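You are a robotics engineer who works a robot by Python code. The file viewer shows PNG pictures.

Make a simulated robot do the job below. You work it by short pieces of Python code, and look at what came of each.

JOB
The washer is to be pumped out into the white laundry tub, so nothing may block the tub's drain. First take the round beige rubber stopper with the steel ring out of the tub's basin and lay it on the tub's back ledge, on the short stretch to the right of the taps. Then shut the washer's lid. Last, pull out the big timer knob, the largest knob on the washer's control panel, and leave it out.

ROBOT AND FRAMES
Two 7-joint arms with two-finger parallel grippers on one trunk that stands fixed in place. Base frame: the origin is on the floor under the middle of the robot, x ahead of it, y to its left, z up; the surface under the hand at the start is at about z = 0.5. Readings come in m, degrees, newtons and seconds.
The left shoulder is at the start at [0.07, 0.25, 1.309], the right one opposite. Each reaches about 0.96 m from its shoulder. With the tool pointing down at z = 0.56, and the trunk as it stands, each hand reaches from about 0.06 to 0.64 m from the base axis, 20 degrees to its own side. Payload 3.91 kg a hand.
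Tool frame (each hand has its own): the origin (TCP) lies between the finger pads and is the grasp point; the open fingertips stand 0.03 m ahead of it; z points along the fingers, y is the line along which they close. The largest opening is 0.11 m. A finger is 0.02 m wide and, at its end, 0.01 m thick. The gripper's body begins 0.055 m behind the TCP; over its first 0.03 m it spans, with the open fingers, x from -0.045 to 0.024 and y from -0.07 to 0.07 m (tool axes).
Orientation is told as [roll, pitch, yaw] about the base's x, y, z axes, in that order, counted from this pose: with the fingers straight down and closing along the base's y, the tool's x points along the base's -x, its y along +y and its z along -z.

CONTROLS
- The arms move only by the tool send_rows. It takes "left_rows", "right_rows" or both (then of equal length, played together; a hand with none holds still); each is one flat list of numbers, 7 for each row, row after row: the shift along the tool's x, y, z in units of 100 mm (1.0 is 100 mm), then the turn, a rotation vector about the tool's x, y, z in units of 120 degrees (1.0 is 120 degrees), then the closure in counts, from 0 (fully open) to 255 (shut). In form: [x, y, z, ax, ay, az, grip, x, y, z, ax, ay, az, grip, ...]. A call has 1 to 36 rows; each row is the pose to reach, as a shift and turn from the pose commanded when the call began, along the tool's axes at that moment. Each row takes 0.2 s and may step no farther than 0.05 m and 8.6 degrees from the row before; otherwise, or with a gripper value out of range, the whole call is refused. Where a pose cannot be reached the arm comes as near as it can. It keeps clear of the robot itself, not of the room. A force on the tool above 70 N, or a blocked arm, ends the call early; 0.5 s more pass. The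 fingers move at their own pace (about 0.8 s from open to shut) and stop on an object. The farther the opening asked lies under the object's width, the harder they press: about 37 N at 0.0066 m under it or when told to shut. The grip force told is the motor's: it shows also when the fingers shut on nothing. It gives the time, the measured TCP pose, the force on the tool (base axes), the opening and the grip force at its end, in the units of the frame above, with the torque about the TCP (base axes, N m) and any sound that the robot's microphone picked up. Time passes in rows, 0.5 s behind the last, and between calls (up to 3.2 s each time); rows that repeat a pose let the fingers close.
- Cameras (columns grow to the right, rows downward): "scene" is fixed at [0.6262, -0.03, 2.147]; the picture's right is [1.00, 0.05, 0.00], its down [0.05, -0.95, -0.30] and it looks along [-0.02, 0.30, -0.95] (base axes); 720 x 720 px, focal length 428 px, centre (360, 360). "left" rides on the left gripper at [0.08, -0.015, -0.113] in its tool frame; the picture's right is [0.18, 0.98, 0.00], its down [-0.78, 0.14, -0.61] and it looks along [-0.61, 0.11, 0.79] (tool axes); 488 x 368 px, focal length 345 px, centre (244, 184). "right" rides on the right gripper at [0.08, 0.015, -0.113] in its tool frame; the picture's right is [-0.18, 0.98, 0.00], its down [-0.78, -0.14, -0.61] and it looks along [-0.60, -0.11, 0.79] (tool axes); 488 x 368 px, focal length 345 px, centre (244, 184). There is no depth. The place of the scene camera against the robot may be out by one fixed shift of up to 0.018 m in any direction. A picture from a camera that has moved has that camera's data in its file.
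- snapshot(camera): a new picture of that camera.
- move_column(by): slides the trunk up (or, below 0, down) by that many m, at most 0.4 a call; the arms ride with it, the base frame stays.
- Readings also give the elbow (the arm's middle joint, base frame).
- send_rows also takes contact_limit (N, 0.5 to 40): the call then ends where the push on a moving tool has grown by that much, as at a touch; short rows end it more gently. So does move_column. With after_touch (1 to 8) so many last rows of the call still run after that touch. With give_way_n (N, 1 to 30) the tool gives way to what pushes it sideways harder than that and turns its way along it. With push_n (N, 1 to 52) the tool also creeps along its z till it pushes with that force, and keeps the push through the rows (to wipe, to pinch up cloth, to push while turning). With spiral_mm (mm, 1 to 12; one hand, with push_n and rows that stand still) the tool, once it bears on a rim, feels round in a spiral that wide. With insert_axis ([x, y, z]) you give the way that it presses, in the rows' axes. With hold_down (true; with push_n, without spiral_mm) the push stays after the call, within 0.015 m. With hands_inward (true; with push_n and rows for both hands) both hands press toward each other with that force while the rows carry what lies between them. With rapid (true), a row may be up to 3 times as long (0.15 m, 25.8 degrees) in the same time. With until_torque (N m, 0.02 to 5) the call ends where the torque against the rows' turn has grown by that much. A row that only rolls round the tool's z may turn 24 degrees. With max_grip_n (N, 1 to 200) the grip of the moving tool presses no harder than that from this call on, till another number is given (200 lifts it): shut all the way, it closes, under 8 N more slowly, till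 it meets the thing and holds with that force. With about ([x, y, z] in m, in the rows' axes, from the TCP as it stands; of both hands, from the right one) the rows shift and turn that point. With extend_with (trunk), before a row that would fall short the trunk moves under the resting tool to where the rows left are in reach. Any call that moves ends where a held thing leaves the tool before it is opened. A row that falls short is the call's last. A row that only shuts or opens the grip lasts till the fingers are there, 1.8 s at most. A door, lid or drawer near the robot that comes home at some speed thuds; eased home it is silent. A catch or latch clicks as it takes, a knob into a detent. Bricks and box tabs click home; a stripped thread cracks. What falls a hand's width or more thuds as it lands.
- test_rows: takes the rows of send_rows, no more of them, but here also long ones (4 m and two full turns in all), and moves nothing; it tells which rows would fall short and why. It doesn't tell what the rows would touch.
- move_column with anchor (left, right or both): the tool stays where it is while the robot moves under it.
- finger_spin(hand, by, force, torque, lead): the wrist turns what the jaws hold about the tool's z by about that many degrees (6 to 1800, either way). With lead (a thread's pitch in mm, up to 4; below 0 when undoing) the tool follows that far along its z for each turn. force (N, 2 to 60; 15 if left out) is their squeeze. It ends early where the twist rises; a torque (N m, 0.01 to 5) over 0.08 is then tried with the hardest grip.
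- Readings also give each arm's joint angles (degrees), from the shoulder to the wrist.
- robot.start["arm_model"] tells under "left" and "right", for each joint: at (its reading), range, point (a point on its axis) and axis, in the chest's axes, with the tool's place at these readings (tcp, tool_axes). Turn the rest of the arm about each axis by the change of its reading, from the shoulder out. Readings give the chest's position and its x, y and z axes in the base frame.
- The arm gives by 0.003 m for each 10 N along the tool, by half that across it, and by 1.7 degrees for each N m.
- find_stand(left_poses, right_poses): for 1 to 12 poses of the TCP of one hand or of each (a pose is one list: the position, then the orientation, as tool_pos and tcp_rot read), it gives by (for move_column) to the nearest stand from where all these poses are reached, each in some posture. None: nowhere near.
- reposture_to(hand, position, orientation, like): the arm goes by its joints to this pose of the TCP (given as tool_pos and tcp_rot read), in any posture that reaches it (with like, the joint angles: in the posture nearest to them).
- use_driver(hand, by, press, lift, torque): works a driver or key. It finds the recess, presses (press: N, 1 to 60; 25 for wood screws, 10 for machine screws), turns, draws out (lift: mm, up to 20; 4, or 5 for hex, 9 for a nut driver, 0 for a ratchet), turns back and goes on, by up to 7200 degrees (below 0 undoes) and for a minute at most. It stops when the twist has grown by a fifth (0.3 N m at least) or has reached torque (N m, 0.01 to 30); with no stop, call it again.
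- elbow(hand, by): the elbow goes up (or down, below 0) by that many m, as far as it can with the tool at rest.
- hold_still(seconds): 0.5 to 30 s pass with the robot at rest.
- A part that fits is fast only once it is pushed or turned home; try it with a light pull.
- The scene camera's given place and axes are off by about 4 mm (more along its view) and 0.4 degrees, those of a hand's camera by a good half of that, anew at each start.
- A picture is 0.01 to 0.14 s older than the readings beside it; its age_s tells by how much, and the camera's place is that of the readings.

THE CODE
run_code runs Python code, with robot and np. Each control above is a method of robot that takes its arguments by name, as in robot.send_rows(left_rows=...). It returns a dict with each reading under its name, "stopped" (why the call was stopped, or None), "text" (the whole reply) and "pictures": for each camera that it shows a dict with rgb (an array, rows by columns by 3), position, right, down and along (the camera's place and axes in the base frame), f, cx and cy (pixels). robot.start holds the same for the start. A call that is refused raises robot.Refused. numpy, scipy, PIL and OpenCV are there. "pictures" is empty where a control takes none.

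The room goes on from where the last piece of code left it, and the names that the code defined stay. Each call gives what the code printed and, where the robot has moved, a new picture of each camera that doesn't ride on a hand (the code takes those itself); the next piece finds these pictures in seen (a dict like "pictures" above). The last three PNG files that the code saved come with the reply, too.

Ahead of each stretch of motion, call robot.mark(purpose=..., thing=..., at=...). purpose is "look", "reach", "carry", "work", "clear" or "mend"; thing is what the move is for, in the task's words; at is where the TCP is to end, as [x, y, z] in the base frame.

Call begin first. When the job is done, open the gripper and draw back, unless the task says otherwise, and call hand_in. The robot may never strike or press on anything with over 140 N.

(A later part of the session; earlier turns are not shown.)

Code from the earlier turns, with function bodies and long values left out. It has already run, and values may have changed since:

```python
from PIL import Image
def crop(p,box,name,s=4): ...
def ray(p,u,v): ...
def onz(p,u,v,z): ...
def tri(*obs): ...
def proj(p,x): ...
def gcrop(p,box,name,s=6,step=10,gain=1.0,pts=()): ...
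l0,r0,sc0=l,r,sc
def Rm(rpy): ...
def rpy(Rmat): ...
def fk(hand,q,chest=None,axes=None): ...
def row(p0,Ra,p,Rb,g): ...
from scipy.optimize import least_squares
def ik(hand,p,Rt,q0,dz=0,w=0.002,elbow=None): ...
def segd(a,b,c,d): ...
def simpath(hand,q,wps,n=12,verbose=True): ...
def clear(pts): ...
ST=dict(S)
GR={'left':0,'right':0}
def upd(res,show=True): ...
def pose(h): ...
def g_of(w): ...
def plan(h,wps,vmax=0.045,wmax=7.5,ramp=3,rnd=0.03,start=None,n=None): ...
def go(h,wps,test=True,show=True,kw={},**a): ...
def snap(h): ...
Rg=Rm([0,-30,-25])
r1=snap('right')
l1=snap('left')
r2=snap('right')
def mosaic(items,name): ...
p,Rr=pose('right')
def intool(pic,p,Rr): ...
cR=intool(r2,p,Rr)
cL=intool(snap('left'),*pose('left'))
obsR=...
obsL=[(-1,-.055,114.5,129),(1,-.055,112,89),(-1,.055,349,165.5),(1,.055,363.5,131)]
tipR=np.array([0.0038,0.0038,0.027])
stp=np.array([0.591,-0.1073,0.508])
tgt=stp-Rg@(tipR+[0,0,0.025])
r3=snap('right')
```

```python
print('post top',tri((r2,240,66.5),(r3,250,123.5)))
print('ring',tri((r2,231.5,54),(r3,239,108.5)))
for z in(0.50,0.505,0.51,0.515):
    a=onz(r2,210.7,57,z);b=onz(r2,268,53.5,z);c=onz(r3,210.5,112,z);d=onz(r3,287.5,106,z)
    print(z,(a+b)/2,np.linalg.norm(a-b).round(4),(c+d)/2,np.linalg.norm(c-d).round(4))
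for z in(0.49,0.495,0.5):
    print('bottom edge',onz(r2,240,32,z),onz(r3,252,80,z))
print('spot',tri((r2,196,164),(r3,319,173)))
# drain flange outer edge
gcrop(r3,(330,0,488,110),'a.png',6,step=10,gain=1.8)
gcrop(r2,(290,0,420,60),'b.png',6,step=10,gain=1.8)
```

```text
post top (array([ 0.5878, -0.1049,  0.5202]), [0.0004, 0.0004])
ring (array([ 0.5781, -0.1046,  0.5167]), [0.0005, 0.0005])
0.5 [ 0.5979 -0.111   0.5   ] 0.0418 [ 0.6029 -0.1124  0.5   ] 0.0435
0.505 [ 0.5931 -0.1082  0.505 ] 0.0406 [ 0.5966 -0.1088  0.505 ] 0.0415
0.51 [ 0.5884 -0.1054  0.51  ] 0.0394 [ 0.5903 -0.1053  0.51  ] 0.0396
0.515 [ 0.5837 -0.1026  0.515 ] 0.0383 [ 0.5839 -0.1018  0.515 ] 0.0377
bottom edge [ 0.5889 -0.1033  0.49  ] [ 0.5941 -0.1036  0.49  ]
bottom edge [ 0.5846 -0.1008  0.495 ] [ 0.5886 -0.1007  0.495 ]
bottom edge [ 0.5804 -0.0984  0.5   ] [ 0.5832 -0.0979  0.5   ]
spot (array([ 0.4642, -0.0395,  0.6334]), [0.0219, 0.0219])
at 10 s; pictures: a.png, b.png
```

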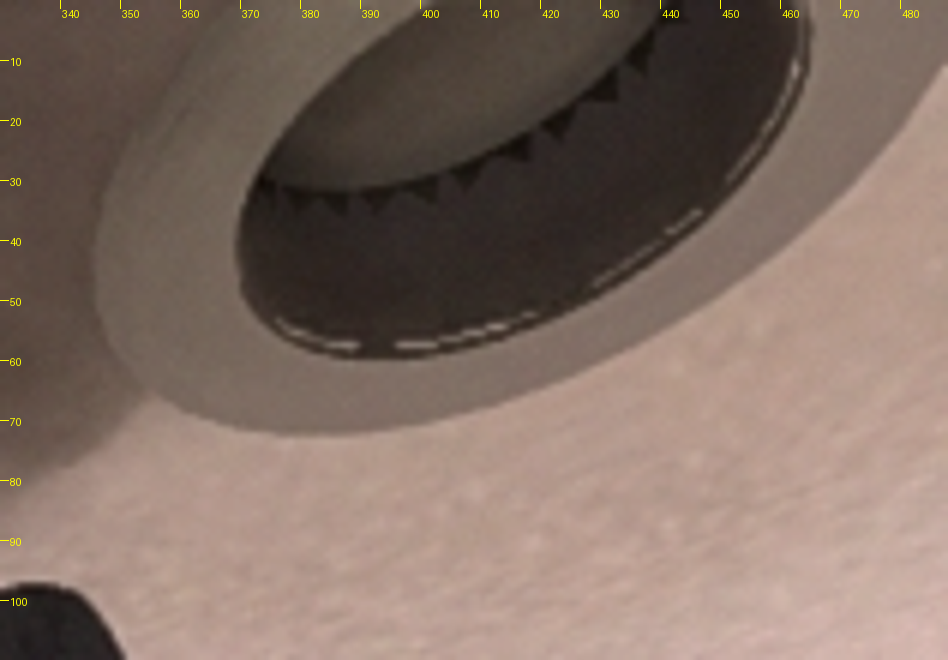

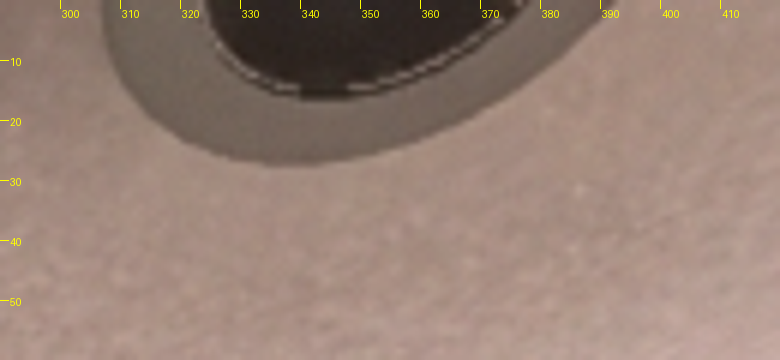

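```python
def circfit(obs,x0):
    def f(x): return [np.linalg.norm(onz(p,u,v,x[2])[:2]-x[:2])-x[3] for p,u,v in obs]
    s=least_squares(f,x0);return s.x,np.round(s.fun*1000,1)
o=[(r2,307,2),(r2,310,14),(r2,320,23.5),(r2,338,27.7),(r2,360,23.3),(r2,380,12.5),(r2,392,1)]+[(r3,371,1),(r3,352,21),(r3,345.7,43),(r3,355,66),(r3,382,72.6),(r3,420,65.5),(r3,460,42),(r3,487,12)]
print(circfit(o,[0.59,-0.02,0.5,0.03]))
o=[(r2,210.7,57),(r2,268,53.5),(r2,241,35.5),(r2,237,76.7),(r2,220,41.5),(r2,260,40),(r2,260,68.5),(r2,220,72.5)]+[(r3,210.5,112),(r3,287.5,106),(r3,254,86.5),(r3,243,131.7),(r3,225,93),(r3,280,93.5),(r3,270,126),(r3,220,126.3)]
print(circfit(o,[0.59,-0.1,0.51,0.02]))
```

```text
(array([ 0.5897, -0.0255,  0.5083,  0.0269]), array([ 0.1,  0.2,  0. , -0.2, -0.3,  0.2,  0.3, -0.7,  0.5,  0. ,  0.3, -0.4,  0.1, -0.2,  0.1]))
(array([ 0.5865, -0.104 ,  0.514 ,  0.0193]), array([ 0.4, -0.2, -0.1,  0.3,  0.5,  0.1, -0.5,  0.6, -0.6,  0.4, -0.2, -0.2, -0.2,  0.1,  0.2, -0.5]))
at 10 s; pictures: none, as the robot has not moved
```

```python
p,Rr=pose('right')
d=np.array([0.0123,-0.0052,-0.021])
res=go('right',[(p+d*0.9,Rg,None),(p+d*0.9+[0.003,-0.0014,-0.010],Rg,None)],vmax=0.003,ramp=0,rnd=0.002,kw=dict(contact_limit=3))
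r4=snap('right')
gcrop(r4,(130,60,370,220),'a.png',6,step=10,gain=1.8)
```

```text
rows 11
clock: 12.2
left_tool_pos: [0.4119, 0.5424, 1.4076]
left_tcp_rot: [0.0, 0.0, -0.1]
left_contact_force: [0.4, 0.8, 0.5]
left_moment: [-0.03, -0.01, 0.03]
left_grip_width: 0.11
left_grip_force: 0.0
left_joint angles: [124.8, -8.9, 70.2, 85.7, 54.4, 113.7, 89.1]
left_elbow: [0.3945, 0.2064, 1.4388]
right_tool_pos: [0.5802, -0.1065, 0.5308]
right_tcp_rot: [0.2, -29.8, -25.0]
right_contact_force: [0.3, -1.0, -0.2]
right_moment: [-0.01, 0.0, 0.02]
right_grip_width: 0.065
right_grip_force: 0.1
right_joint angles: [59.0, 5.8, -131.8, 59.9, -143.1, 50.0, -52.9]
right_elbow: [0.4059, -0.2785, 0.99]
right joints allow a turn about the tool's z of: [240.0, -120.0]
trunk travel left (down, up): [-0.644, 0.296]
chest position: [0.0041, 0.0002, 1.2087]
chest axes: [[1.0, 0.0, -0.0039], [0.0, 1.0, -0.0007], [0.0039, 0.0007, 1.0]]
stopped in row 11 (right hand): the force on the tool changed by as much as was asked; the commanded pose now lies on the row's line, as far along as the tool got
at 12 s; pictures: scene, a.png
```

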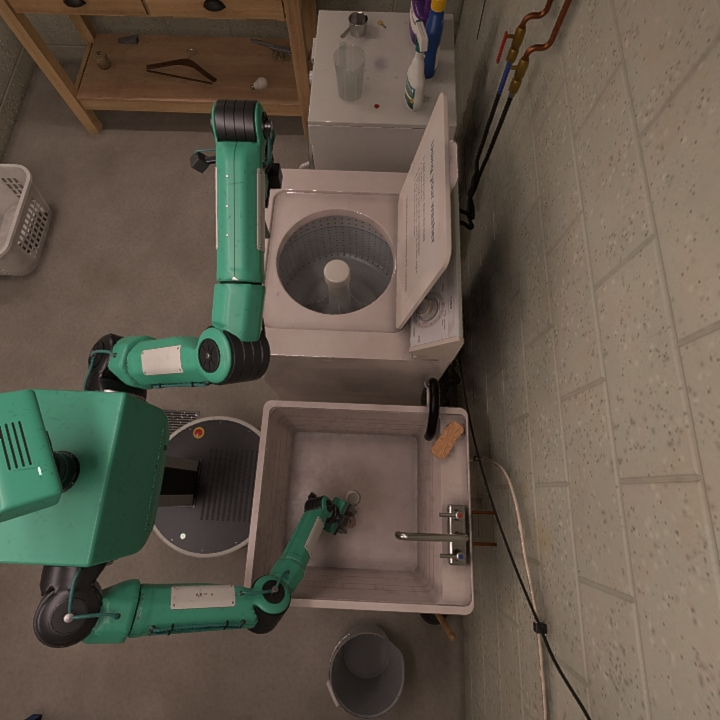

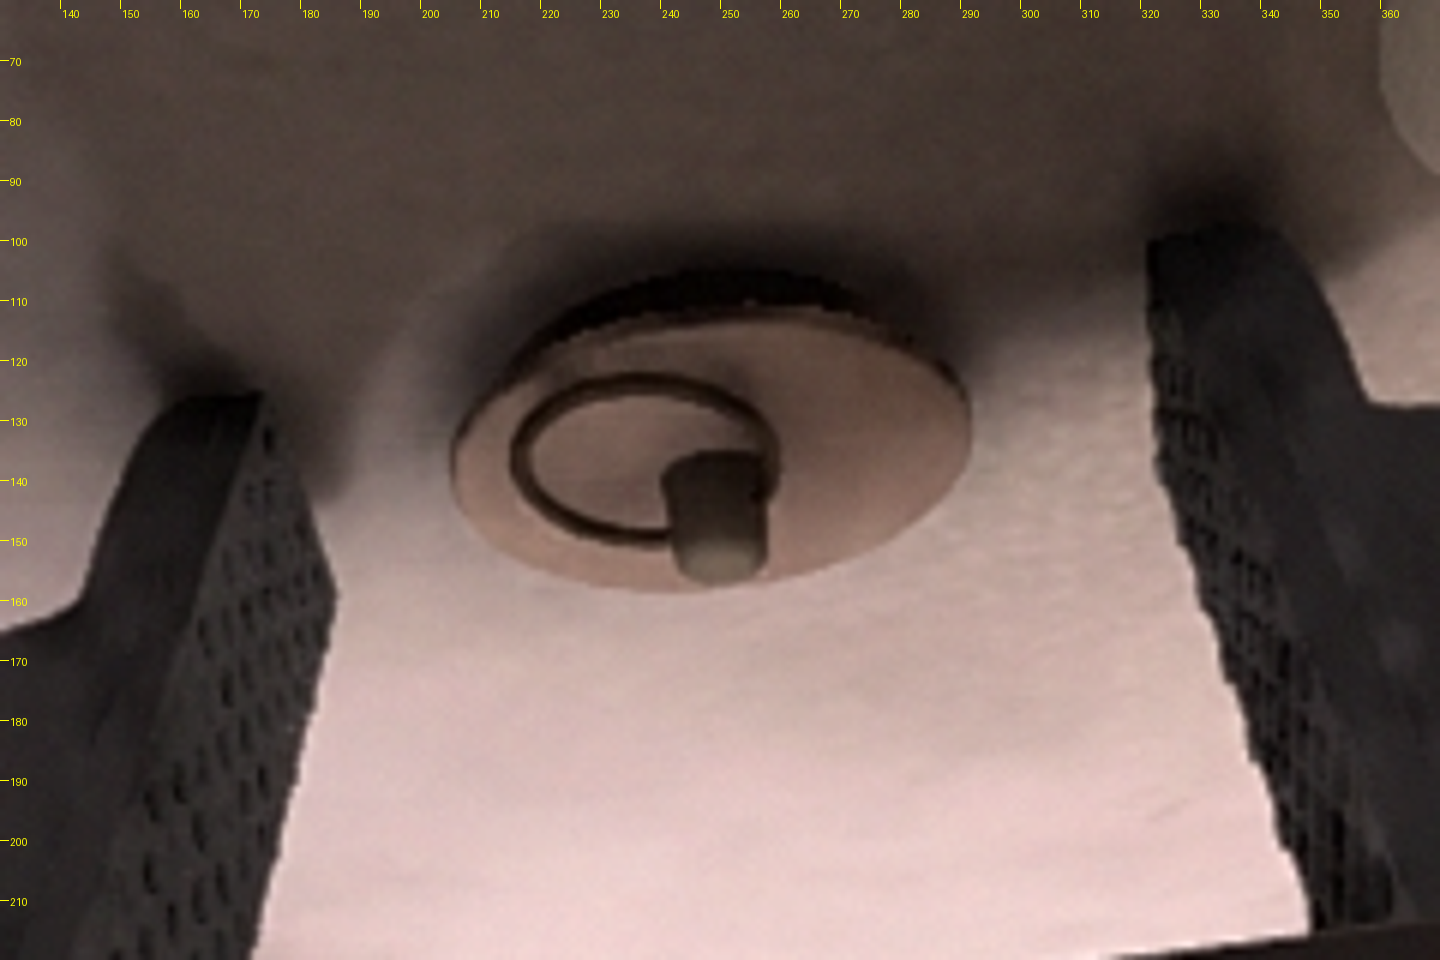

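```python
o+=[(r4,205.5,139),(r4,292,131),(r4,256,113.5),(r4,240,159),(r4,280,149),(r4,220,155)]
print(circfit(o,[0.59,-0.1,0.51,0.02]))
p,Rr=pose('right')
rw=row(p,Rr,p+[0,0,0.001],Rr,255)
res=upd(robot.send_rows(right_rows=[float(x) for x in rw*2],max_grip_n=18));GR['right']=255
r5=snap('right')
gcrop(r5,(130,60,370,220),'a.png',6,step=10,gain=1.8)
```

```text
(array([ 0.5883, -0.105 ,  0.5123,  0.0194]), array([ 0.6, -0.3,  0. ,  0.1,  0.7,  0.2, -0.7,  0.5, -0.5,  0.5, -0.5,  0.3, -0.3, -0.1,  0.6, -0.1, -0.3, -0.1,  0.2, -0.1, -0.2, -0.6]))
clock: 13.1
left_tool_pos: [0.4115, 0.5424, 1.4077]
left_tcp_rot: [0.0, 0.0, -0.1]
left_contact_force: [-0.2, -0.2, -0.8]
left_moment: [0.01, 0.03, -0.02]
left_grip_width: 0.11
left_grip_force: 0.2
left_joint angles: [124.8, -8.9, 70.2, 85.8, 54.3, 113.7, 89.1]
left_elbow: [0.3946, 0.2071, 1.4421]
right_tool_pos: [0.5799, -0.1054, 0.5323]
right_tcp_rot: [0.1, -29.8, -24.9]
right_contact_force: [0.3, -0.3, -1.0]
right_moment: [0.03, -0.02, -0.02]
right_grip_width: 0.045
right_grip_force: 0.2
right_joint angles: [59.2, 5.9, -131.8, 60.1, -142.8, 50.1, -53.2]
right_elbow: [0.4045, -0.2774, 0.9924]
right joints allow a turn about the tool's z of: [240.0, -120.0]
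trunk travel left (down, up): [-0.644, 0.296]
chest position: [0.0041, 0.0002, 1.2087]
chest axes: [[1.0, 0.0, -0.0039], [0.0, 1.0, -0.0007], [0.0039, 0.0007, 1.0]]
at 13 s; pictures: scene, a.png
```

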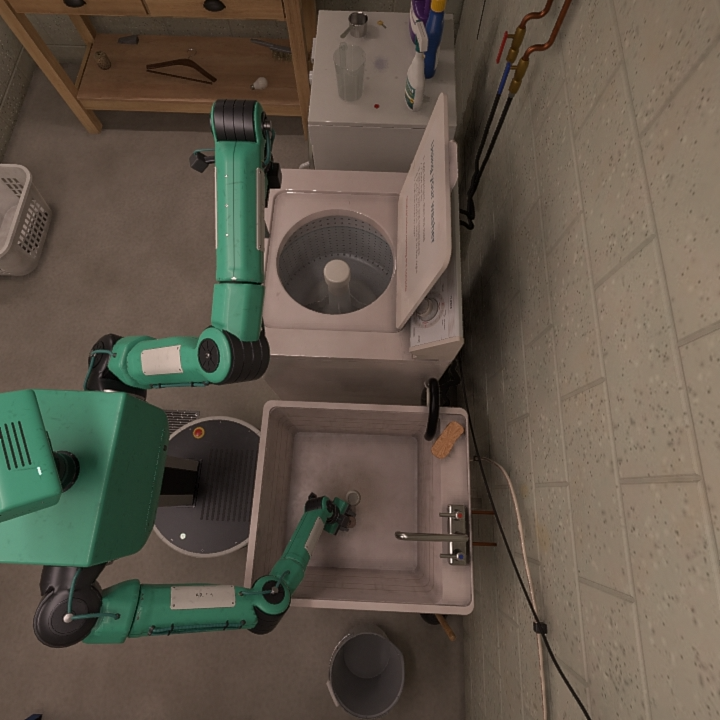

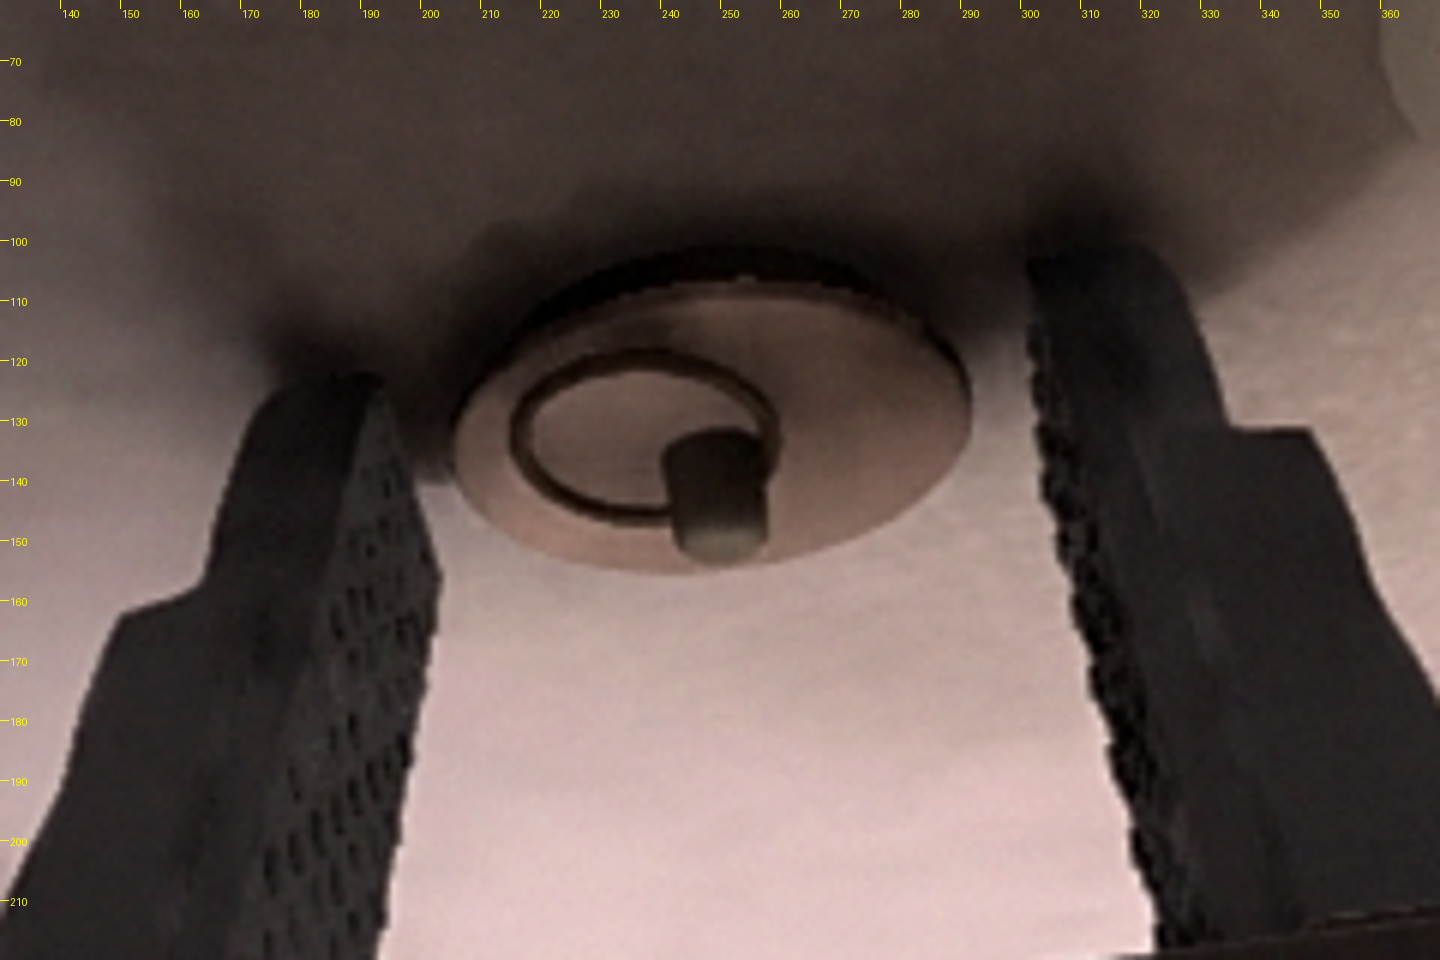

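```python
upd(robot.hold_still(seconds=0.5),False)
def st(h): print({k:ST[k] for k in ST if k.startswith(h+'_')},ST.get('stopped'),ST['clock'])
st('right')
r5=snap('right')
gcrop(r5,(130,60,370,220),'a.png',6,step=10,gain=1.8)
for z in(0.836,0.84,0.844):
    print(z)
    print(' front edge',onz(r1,255,194,z),onz(r1,300,179,z),onz(r1,380,153,z),'|',onz(r0,155,144.5,z),onz(r0,178,140.5,z),onz(r0,235,131.5,z))
    print(' back edge',onz(r1,270,208,z),onz(r1,302,198.3,z),'|',onz(r0,160,167.3,z),onz(r0,182,164,z))
    print(' right edge',onz(r1,232,196,z),onz(r1,256,207,z),'|',onz(r0,143,143.5,z),onz(r0,151.5,164,z))
    print(' faucet',onz(r1,303,184.5,z),'|',onz(r0,181.5,146.5,z))
print('lever red end',tri((r1,400,200.5),(r0,223,142)))
for z in (0.9,0.91,0.92): print('blue',onz(r0,189.2,165.3,z),'lever',onz(r0,183,147.5,z-0.012))
```

```text
{'right_tool_pos': [0.5801, -0.1051, 0.5324], 'right_tcp_rot': [0.0, -29.8, -24.9], 'right_contact_force': [-0.8, -0.1, -0.1], 'right_moment': [-0.01, 0.01, 0.04], 'right_grip_width': 0.0395, 'right_grip_force': 15.4, 'right_joint angles': [59.1, 5.8, -131.8, 60.1, -143.0, 50.2, -53.0], 'right_elbow': [0.4075, -0.2748, 0.9917], 'right_mean force': [-0.06, -0.29, 0.1]} None 13.8
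0.836
 front edge [ 0.8705 -0.257   0.836 ] [ 0.8692 -0.1788  0.836 ] [ 0.8693 -0.0649  0.836 ] | [ 0.8605 -0.247   0.836 ] [ 0.8596 -0.1812  0.836 ] [ 0.8601 -0.0232  0.836 ]
 back edge [ 0.9505 -0.276   0.836 ] [ 0.9491 -0.2129  0.836 ] | [ 0.9361 -0.2583  0.836 ] [ 0.9363 -0.1927  0.836 ]
 right edge [ 0.8502 -0.2867  0.836 ] [ 0.9258 -0.2899  0.836 ] | [ 0.8516 -0.2782  0.836 ] [ 0.9208 -0.2785  0.836 ]
 faucet [ 0.8925 -0.1848  0.836 ] | [ 0.8797 -0.1773  0.836 ]
0.84
 front edge [ 0.8613 -0.2517  0.84  ] [ 0.86   -0.1751  0.84  ] [ 0.8601 -0.0637  0.84  ] | [ 0.8584 -0.2454  0.84  ] [ 0.8574 -0.1799  0.84  ] [ 0.8579 -0.0227  0.84  ]
 back edge [ 0.9396 -0.2702  0.84  ] [ 0.9382 -0.2085  0.84  ] | [ 0.9336 -0.2567  0.84  ] [ 0.9338 -0.1914  0.84  ]
 right edge [ 0.8413 -0.2808  0.84  ] [ 0.9154 -0.2839  0.84  ] | [ 0.8495 -0.2765  0.84  ] [ 0.9183 -0.2767  0.84  ]
 faucet [ 0.8828 -0.181   0.84  ] | [ 0.8774 -0.176   0.84  ]
0.844
 front edge [ 0.852  -0.2464  0.844 ] [ 0.8507 -0.1714  0.844 ] [ 0.8508 -0.0624  0.844 ] | [ 0.8562 -0.2438  0.844 ] [ 0.8553 -0.1786  0.844 ] [ 0.8557 -0.0222  0.844 ]
 back edge [ 0.9286 -0.2645  0.844 ] [ 0.9273 -0.2041  0.844 ] | [ 0.931 -0.255  0.844] [ 0.9312 -0.19    0.844 ]
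 right edge [ 0.8325 -0.2748  0.844 ] [ 0.905  -0.2779  0.844 ] | [ 0.8473 -0.2747  0.844 ] [ 0.9158 -0.275   0.844 ]
 faucet [ 0.8731 -0.1772  0.844 ] | [ 0.8752 -0.1748  0.844 ]
lever red end (array([ 0.8431, -0.0516,  0.9103]), [0.0029, 0.0029])
blue [ 0.9028 -0.1537  0.9   ] lever [ 0.8537 -0.1578  0.888 ]
blue [ 0.8963 -0.1505  0.91  ] lever [ 0.8479 -0.1547  0.898 ]
blue [ 0.8898 -0.1474  0.92  ] lever [ 0.8422 -0.1516  0.908 ]
at 14 s; pictures: scene, a.png
```

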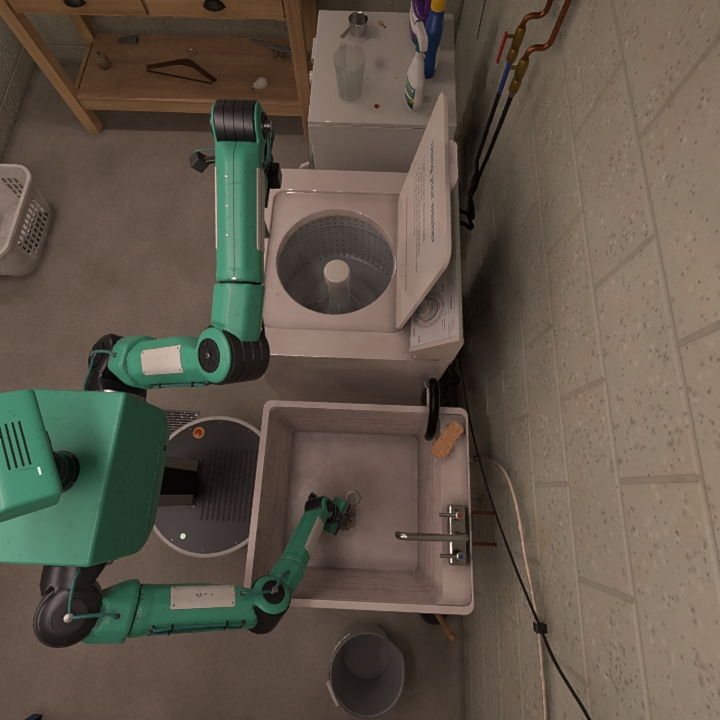

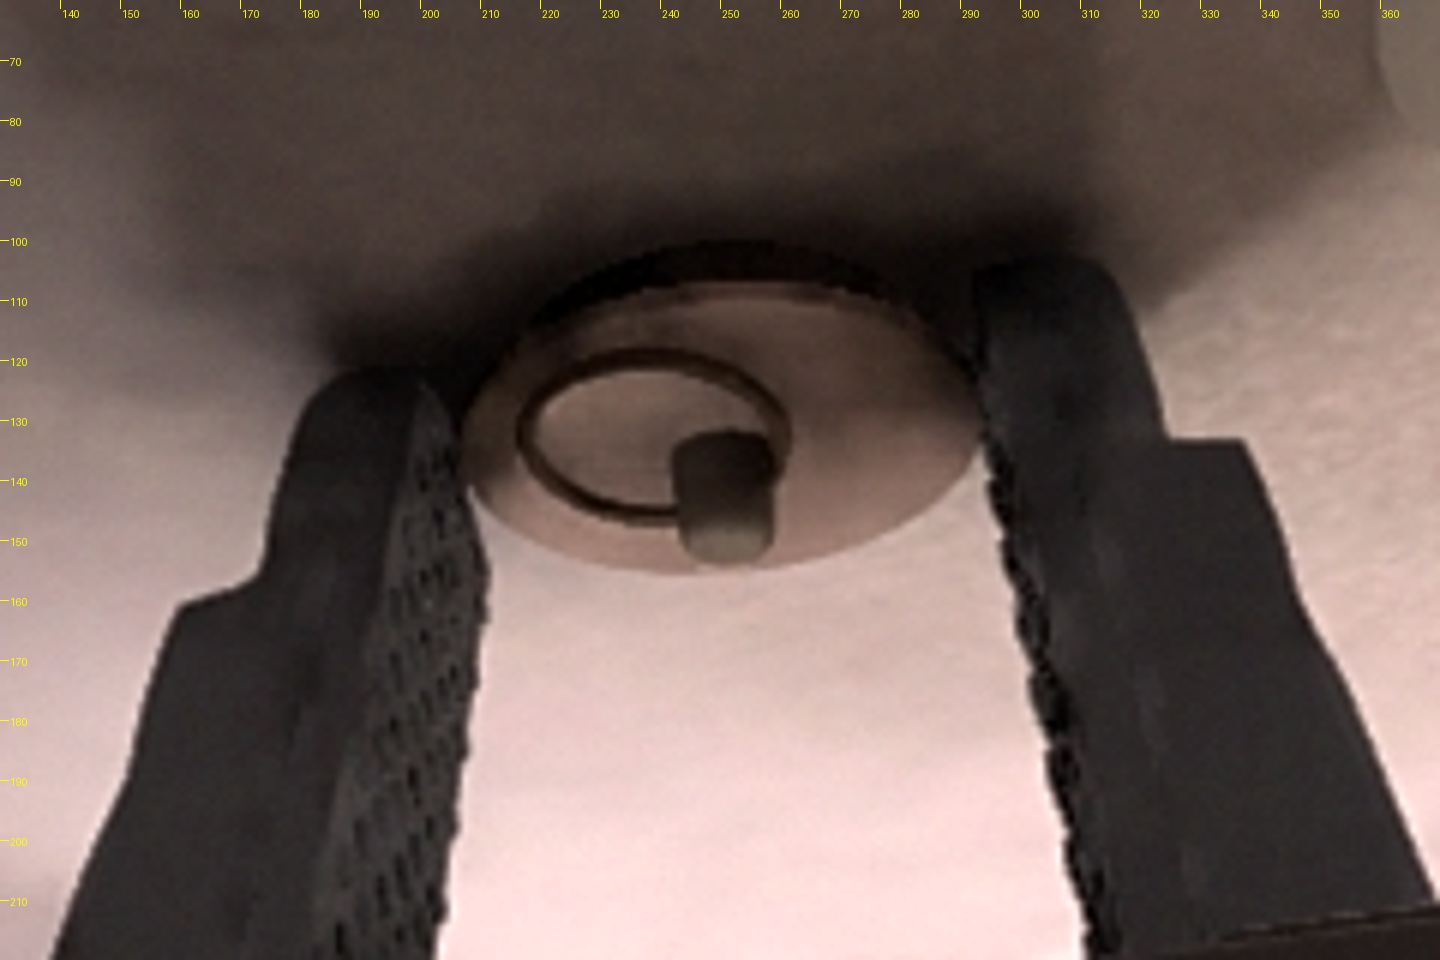

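```python
p,Rr=pose('right')
st_tool=Rr.T@(np.array([0.5885,-0.1045,0.5123])-p);print(st_tool)
Rp=Rm([0,-30,18])
place=np.array([0.896,-0.234,0.841+0.0118])-Rp@st_tool;print(place)
wps=[([0.585,-0.11,0.60],Rg,255),([0.62,-0.16,0.80],Rm([0,-30,-8]),255),([0.67,-0.228,0.897],Rm([0,-30,3]),255),([0.79,-0.245,0.915],Rm([0,-30,13]),255),(place+[-0.008,0,0.025],Rp,255)]
q=simpath('right',ST['right_joint angles'],[(p,Rr,-0.1)]+[(a,b,-0.1) for a,b,c in wps]+[(place,Rp,-0.1)],n=4)
rows=plan('right',wps+[(place,Rp,255)],vmax=0.04,rnd=0.06)
t=robot.test_rows(right_rows=[float(x) for x in rows.ravel()])['text'];print(t)
if 'every row' in t:
    robot.mark(purpose='carry',thing='rubber stopper',at=[float(x) for x in place])
    go('right',wps,vmax=0.04,rnd=0.06)
    r6=snap('right')
    gcrop(r6,(0,0,488,280),'a.png',3,step=20,gain=1.3,pts=[[0.896,-0.234,0.841],[0.858,-0.177,0.841],[0.934,-0.177,0.841],[0.858,-0.279,0.841],[0.934,-0.279,0.841]])
```

```text
[0.0036 0.0041 0.0211]
[ 0.8902 -0.2402  0.8729]
[ 0.585 -0.11   0.6  ] -0.1 [  67.   10. -131.   73. -141.   56.  -53.] 0.0 elbow [ 0.4299 -0.3064  1.0414] {'front': 0.146, 'right': 0.131, 'spout': 0.277}
[ 0.62 -0.16  0.8 ] -0.1 [  93.   25. -133.  100. -135.   52.  -71.] 0.0 elbow [ 0.4383 -0.4086  1.2118] {'front': 0.236, 'right': 0.201, 'spout': 0.212}
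[ 0.67  -0.228  0.897] -0.1 [ 107.   34. -138.  100. -120.   39.  -98.] 0.0 elbow [ 0.3991 -0.4636  1.2921] {'front': 0.332, 'right': 0.24, 'spout': 0.228}
[ 0.79  -0.245  0.915] -0.1 [ 100.   30. -130.   74.  -89.   33. -144.] 0.0 elbow [ 0.4213 -0.437   1.2583] {'front': 0.406, 'right': 0.251, 'spout': 0.203}
[ 0.882 -0.24   0.898] -0.1 [  82.   22. -101.   45.  -90.   45. -172.] 0.0065 elbow [ 0.4445 -0.383   1.1551] {'front': 0.342, 'right': 0.234, 'spout': 0.187}
[ 0.89  -0.24   0.873] -0.1 [  81.   20. -102.   42.  -90.   43. -172.] 0.0117 elbow [ 0.4462 -0.3715  1.1418] {'front': 0.33, 'right': 0.21, 'spout': 0.17}
right hand would fall short: row 19, 20 (row 19: joint 7 at its end (1 is at the shoulder); short by 0.017 m and 1.0 degrees; another posture of the arm reaches the last pose; with extend_with the robot looks for a place from which the rows are in reach)
at 14 s; pictures: scene
```

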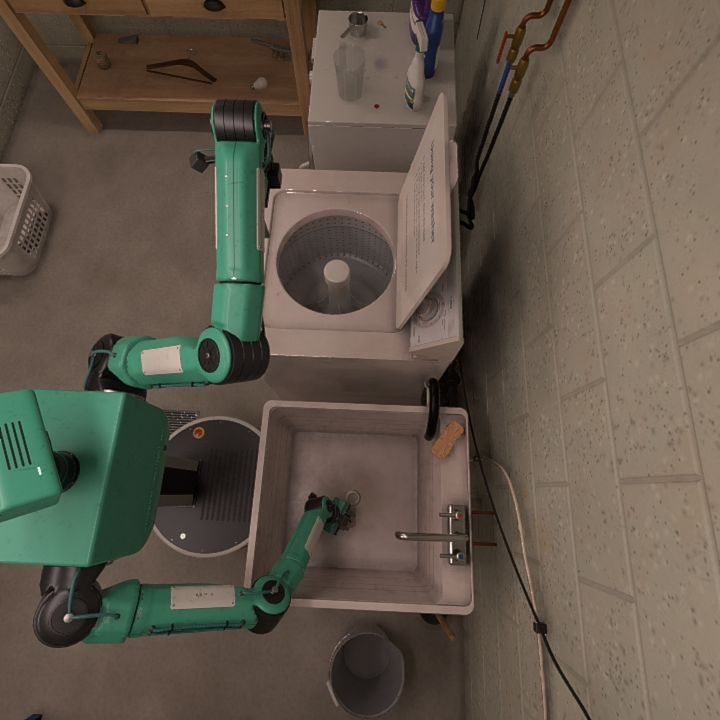

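```python
def boxdist(p,Rr,X,lo=(-0.045,-0.073,-0.12),hi=(0.024,0.073,-0.055)):
    Y=(np.atleast_2d(X)-p)@Rr
    return np.linalg.norm(np.maximum(0,np.maximum(np.array(lo)-Y,Y-np.array(hi))),axis=1).min()
lever=np.linspace([0.84,-0.157,0.908],[0.895,-0.155,0.905],20);tapb=np.linspace([0.896,-0.155,0.85],[0.896,-0.155,0.91],10)
for roll,pit,yaw in[(0,-30,0),(0,-30,6),(0,-30,10),(0,-33,8),(0,-33,12),(0,-35,14),(4,-32,0),(4,-32,5),(4,-34,8)]:
    Rp=Rm([roll,pit,yaw]);place=np.array([0.894,-0.237,0.841+0.0118])-Rp@st_tool
    wps=[([0.585,-0.11,0.60],Rg,255),([0.62,-0.16,0.80],Rm([0,-31,-11]),255),([0.67,-0.228,0.897],Rm([0,pit,-2]),255),([0.79,-0.247,0.915],Rp,255),(place+[-0.008,0,0.025],Rp,255)]
    rows=plan('right',wps+[(place+[0,0,-0.005],Rp,255)],vmax=0.04,rnd=0.06)
    t=robot.test_rows(right_rows=[float(x) for x in rows.ravel()])['text']
    print(roll,pit,yaw,Rp[:,2],place,'lever',round(boxdist(place,Rp,lever)-0.006,3),'tap',round(boxdist(place,Rp,tapb)-0.012,3),t[:110])
```

```text
0 -30 0 [ 0.5    0.    -0.866] [ 0.8866 -0.2411  0.8729] lever 0.005 tap 0.019 every row is in reach
0 -30 6 [ 0.4973  0.0523 -0.866 ] [ 0.887  -0.2418  0.8729] lever 0.011 tap 0.022 every row is in reach
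0 -30 10 [ 0.4924  0.0868 -0.866 ] [ 0.8874 -0.2423  0.8729] lever 0.015 tap 0.025 every row is in reach
0 -33 8 [ 0.5393  0.0758 -0.8387] [ 0.8862 -0.2422  0.8725] lever 0.013 tap 0.025 every row is in reach
0 -33 12 [ 0.5327  0.1132 -0.8387] [ 0.8866 -0.2428  0.8725] lever 0.017 tap 0.028 every row is in reach
0 -35 14 [ 0.5565  0.1388 -0.8192] [ 0.8861 -0.2432  0.8721] lever 0.019 tap 0.031 every row is in reach
4 -32 0 [ 0.5286  0.0698 -0.846 ] [ 0.886  -0.2425  0.8723] lever 0.011 tap 0.026 every row is in reach
4 -32 5 [ 0.5205  0.1156 -0.846 ] [ 0.8866 -0.2432  0.8723] lever 0.017 tap 0.029 every row is in reach
4 -34 8 [ 0.5427  0.1467 -0.827 ] [ 0.8862 -0.2437  0.872 ] lever 0.02 tap 0.032 every row is in reach
at 14 s; pictures: scene
```

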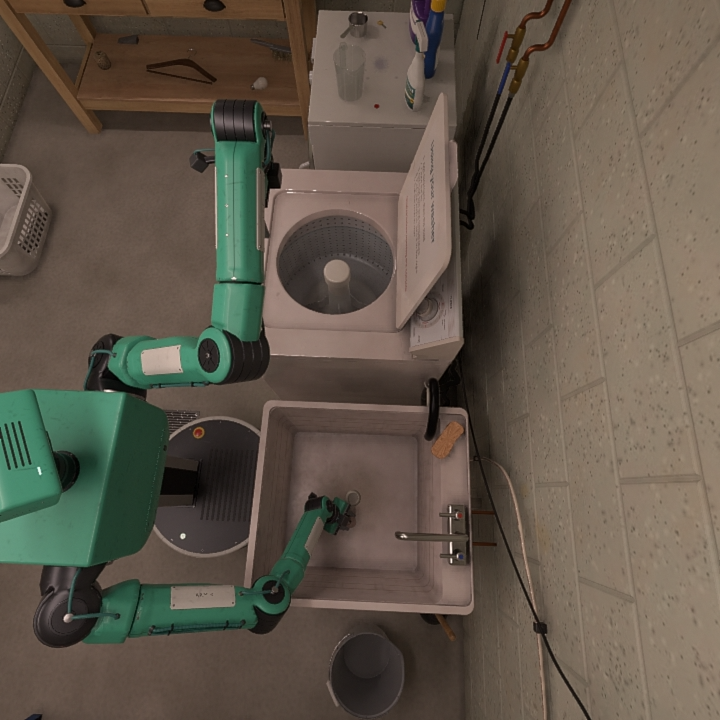

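```python
Rp=Rm([0,-31,10]);place=np.array([0.894,-0.236,0.841+0.0118])-Rp@st_tool
wps=[([0.585,-0.11,0.60],Rg,255),([0.62,-0.16,0.80],Rm([0,-31,-11]),255),([0.67,-0.228,0.897],Rm([0,-31,-2]),255),([0.79,-0.247,0.917],Rm([0,-31,8]),255),(place+[-0.012,-0.001,0.026],Rp,255)]
robot.mark(purpose='carry',thing='rubber stopper',at=[float(x) for x in place])
go('right',wps,vmax=0.04,rnd=0.06)
r6=snap('right')
gcrop(r6,(0,0,488,280),'a.png',3,step=20,gain=1.3,pts=[[0.894,-0.236,0.841],[0.858,-0.177,0.841],[0.934,-0.177,0.841],[0.858,-0.279,0.841],[0.934,-0.279,0.841]])
s6=snap('scene');gcrop(s6,(360,490,500,640),'b.png',7,gain=1.4)
```

```text
rows 19
clock: 18.5
left_tool_pos: [0.409, 0.5422, 1.4106]
left_tcp_rot: [0.0, 0.0, -0.1]
left_contact_force: [-0.2, 0.0, -0.5]
left_moment: [-0.02, 0.01, 0.01]
left_grip_width: 0.11
left_grip_force: 0.0
left_joint angles: [124.9, -8.9, 70.1, 85.8, 54.3, 113.7, 89.0]
left_elbow: [0.3946, 0.2071, 1.4421]
right_tool_pos: [0.8752, -0.2433, 0.8985]
right_tcp_rot: [0.1, -31.0, 9.9]
right_contact_force: [0.7, 0.3, -0.3]
right_moment: [0.04, -0.01, 0.02]
right_grip_width: 0.0395
right_grip_force: 15.8
right_joint angles: [87.0, 22.6, -112.0, 48.5, -87.4, 41.0, -159.3]
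right_elbow: [0.4455, -0.3864, 1.183]
right joints allow a turn about the tool's z of: [330.0, -10.0]
trunk travel left (down, up): [-0.644, 0.296]
chest position: [0.0054, 0.0001, 1.2086]
chest axes: [[1.0, 0.0, -0.0046], [0.0, 1.0, -0.0001], [0.0046, 0.0001, 1.0]]
at 19 s; pictures: scene, a.png, b.png
```

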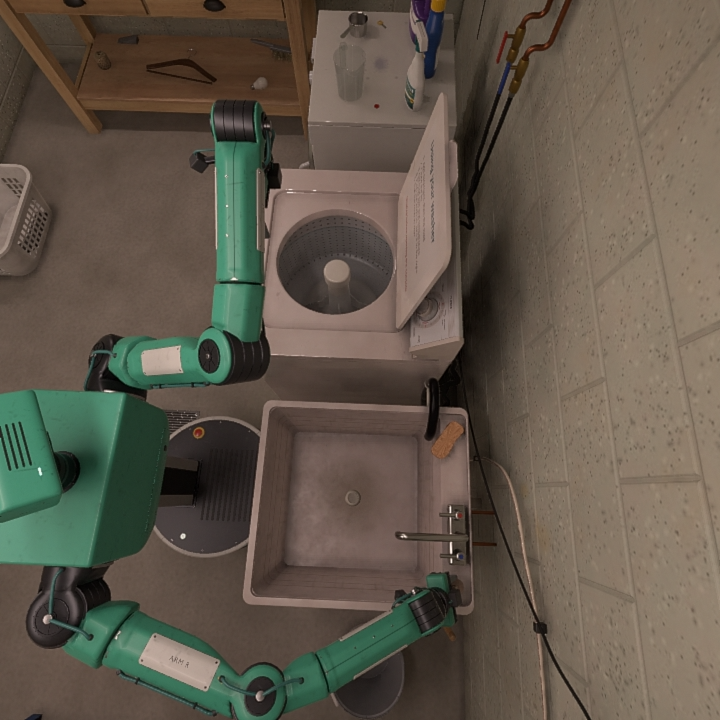

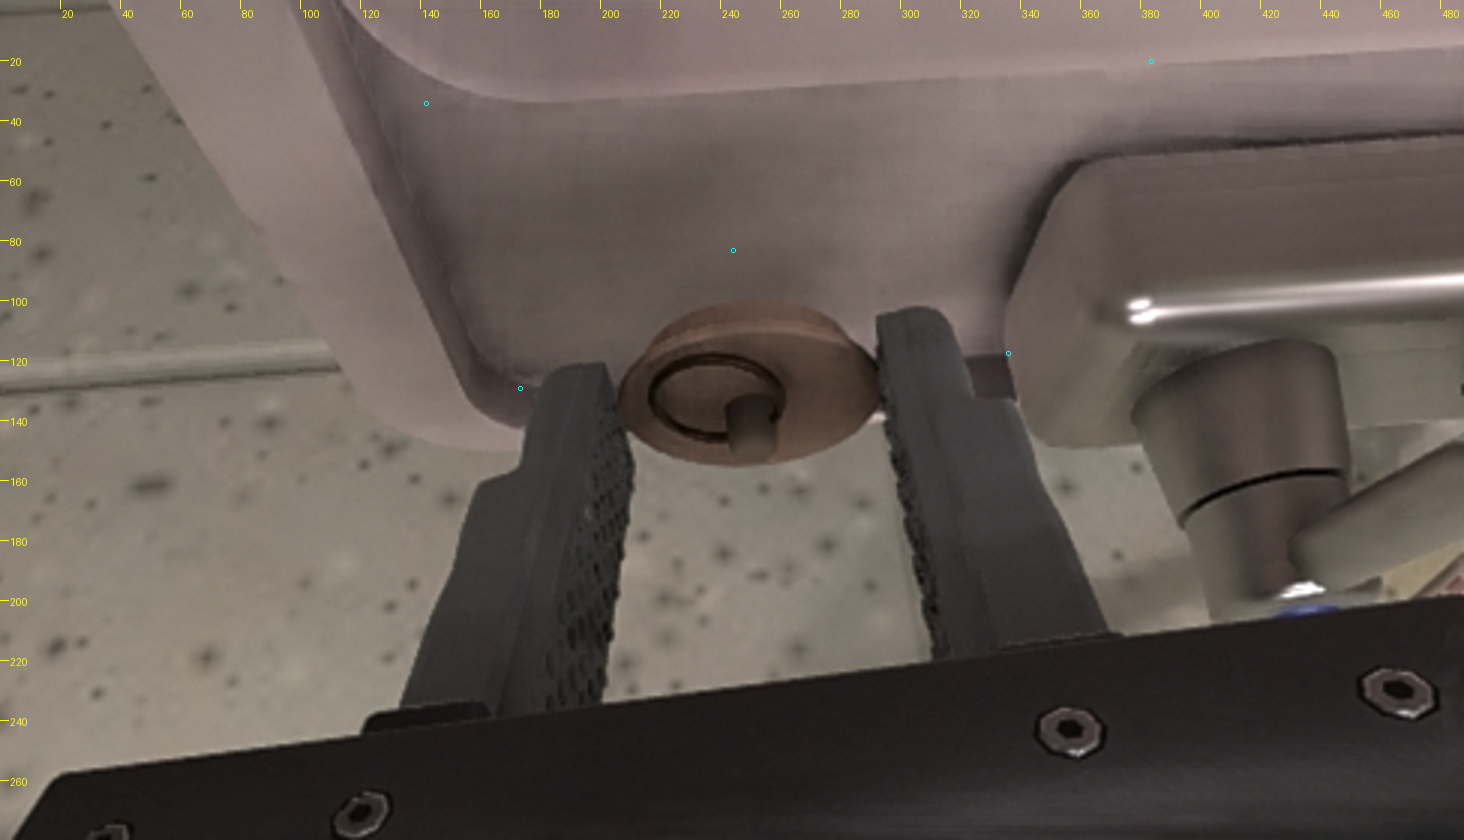

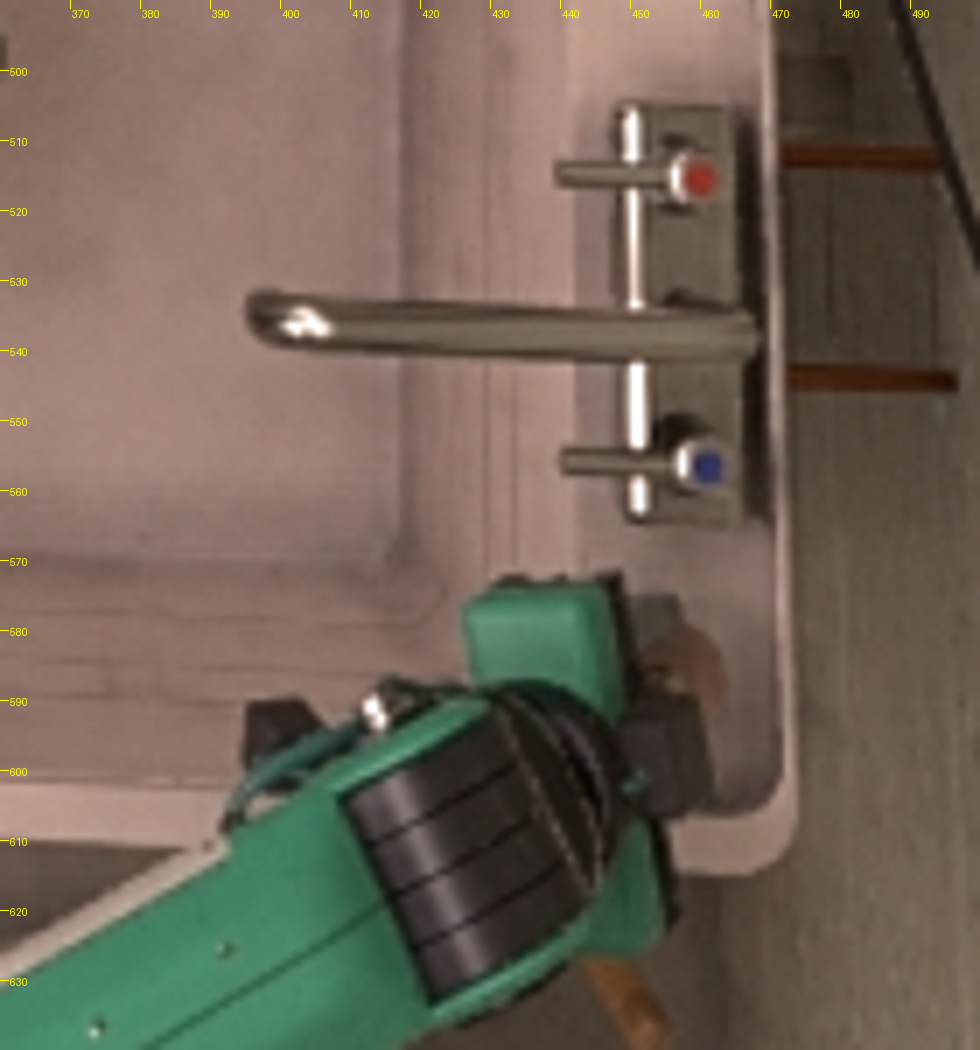

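```python
res=go('right',[(place+[0,0,0.008],Rp,255),(place+[0,0,-0.006],Rp,255)],vmax=0.004,ramp=0,rnd=0.003,kw=dict(contact_limit=3),show=False);st('right')
r7=snap('right')
gcrop(r7,(0,0,488,280),'a.png',3,step=20,gain=1.3)
```

```text
rows 9
{'right_tool_pos': [0.8863, -0.2421, 0.8735], 'right_tcp_rot': [0.1, -31.0, 9.9], 'right_contact_force': [-0.9, -0.1, 2.3], 'right_moment': [-0.01, -0.03, 0.0], 'right_grip_width': 0.0395, 'right_grip_force': 15.6, 'right_joint angles': [83.4, 19.3, -110.2, 41.0, -85.4, 40.2, -164.3], 'right_elbow': [0.4485, -0.3666, 1.1577], 'right_mean force': [-0.06, -0.29, 0.1]} stopped in row 9 (right hand): the force on the tool changed by as much as was asked; the commanded pose now lies on the row's line, as far along as the tool got 20.9
at 21 s; pictures: scene, a.png
```

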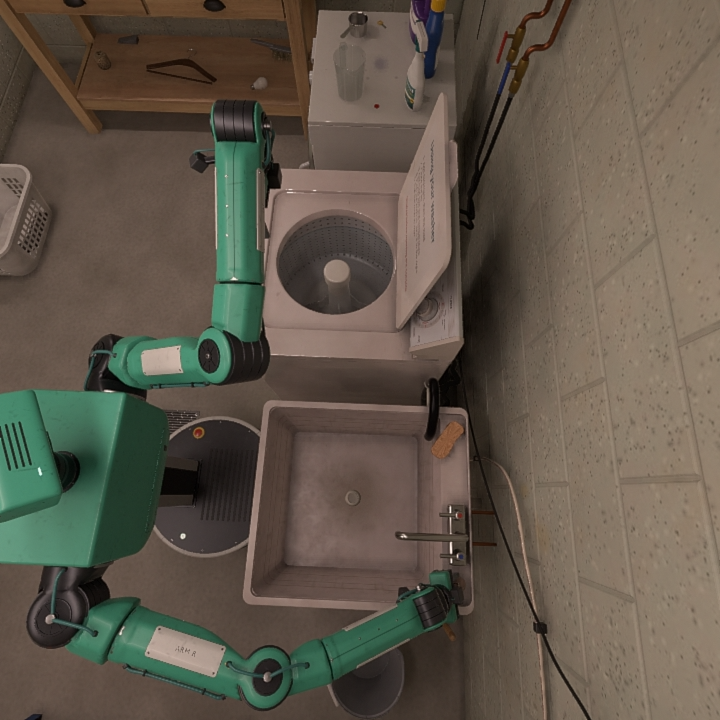

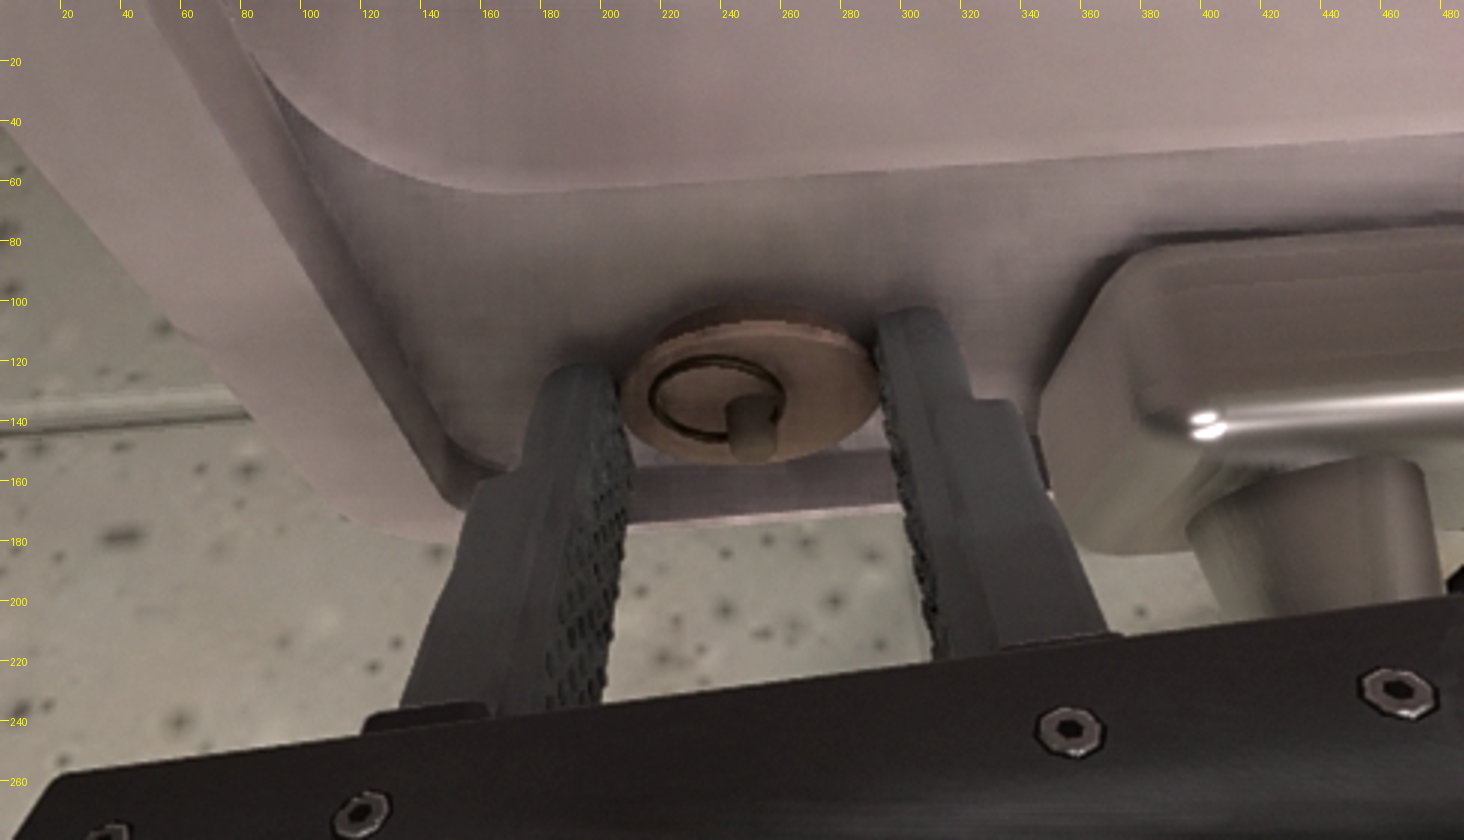

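```python
p,Rr=pose('right')
endR=[0.68,-0.26,1.04]
robot.mark(purpose='clear',thing='rubber stopper',at=endR)
g=round(g_of(0.053));GR['right']=g
rows=plan('right',[(p+[-0.015,-0.003,0.04],Rp,g),(endR,Rm([0,-30,0]),g_of(0.07))],vmax=0.04,ramp=3,rnd=0.03)
rows=np.r_[[[0,0,0,0,0,0,g]]*2,rows]
fl=[float(x) for x in rows.ravel()]
t=robot.test_rows(right_rows=fl)['text'];print(t)
if 'every row' in t:
    upd(robot.send_rows(right_rows=fl),False);GR['right']=rows[-1,6];st('right')
r8=snap('right');s8=snap('scene')
gcrop(r8,(0,0,488,280),'a.png',3,step=20,gain=1.3)
gcrop(s8,(360,490,500,640),'b.png',7,gain=1.4)
```

```text
every row is in reach
{'right_tool_pos': [0.6784, -0.259, 1.0391], 'right_tcp_rot': [-0.1, -30.2, -0.2], 'right_contact_force': [0.4, -0.4, 0.0], 'right_moment': [0.02, 0.01, -0.03], 'right_grip_width': 0.0703, 'right_grip_force': 0.1, 'right_joint angles': [111.7, 46.0, -119.7, 103.5, -106.7, 57.2, -115.7], 'right_elbow': [0.3434, -0.5219, 1.3065], 'right_mean force': [-0.06, -0.29, 0.1]} None 23.9
at 24 s; pictures: scene, a.png, b.png
```

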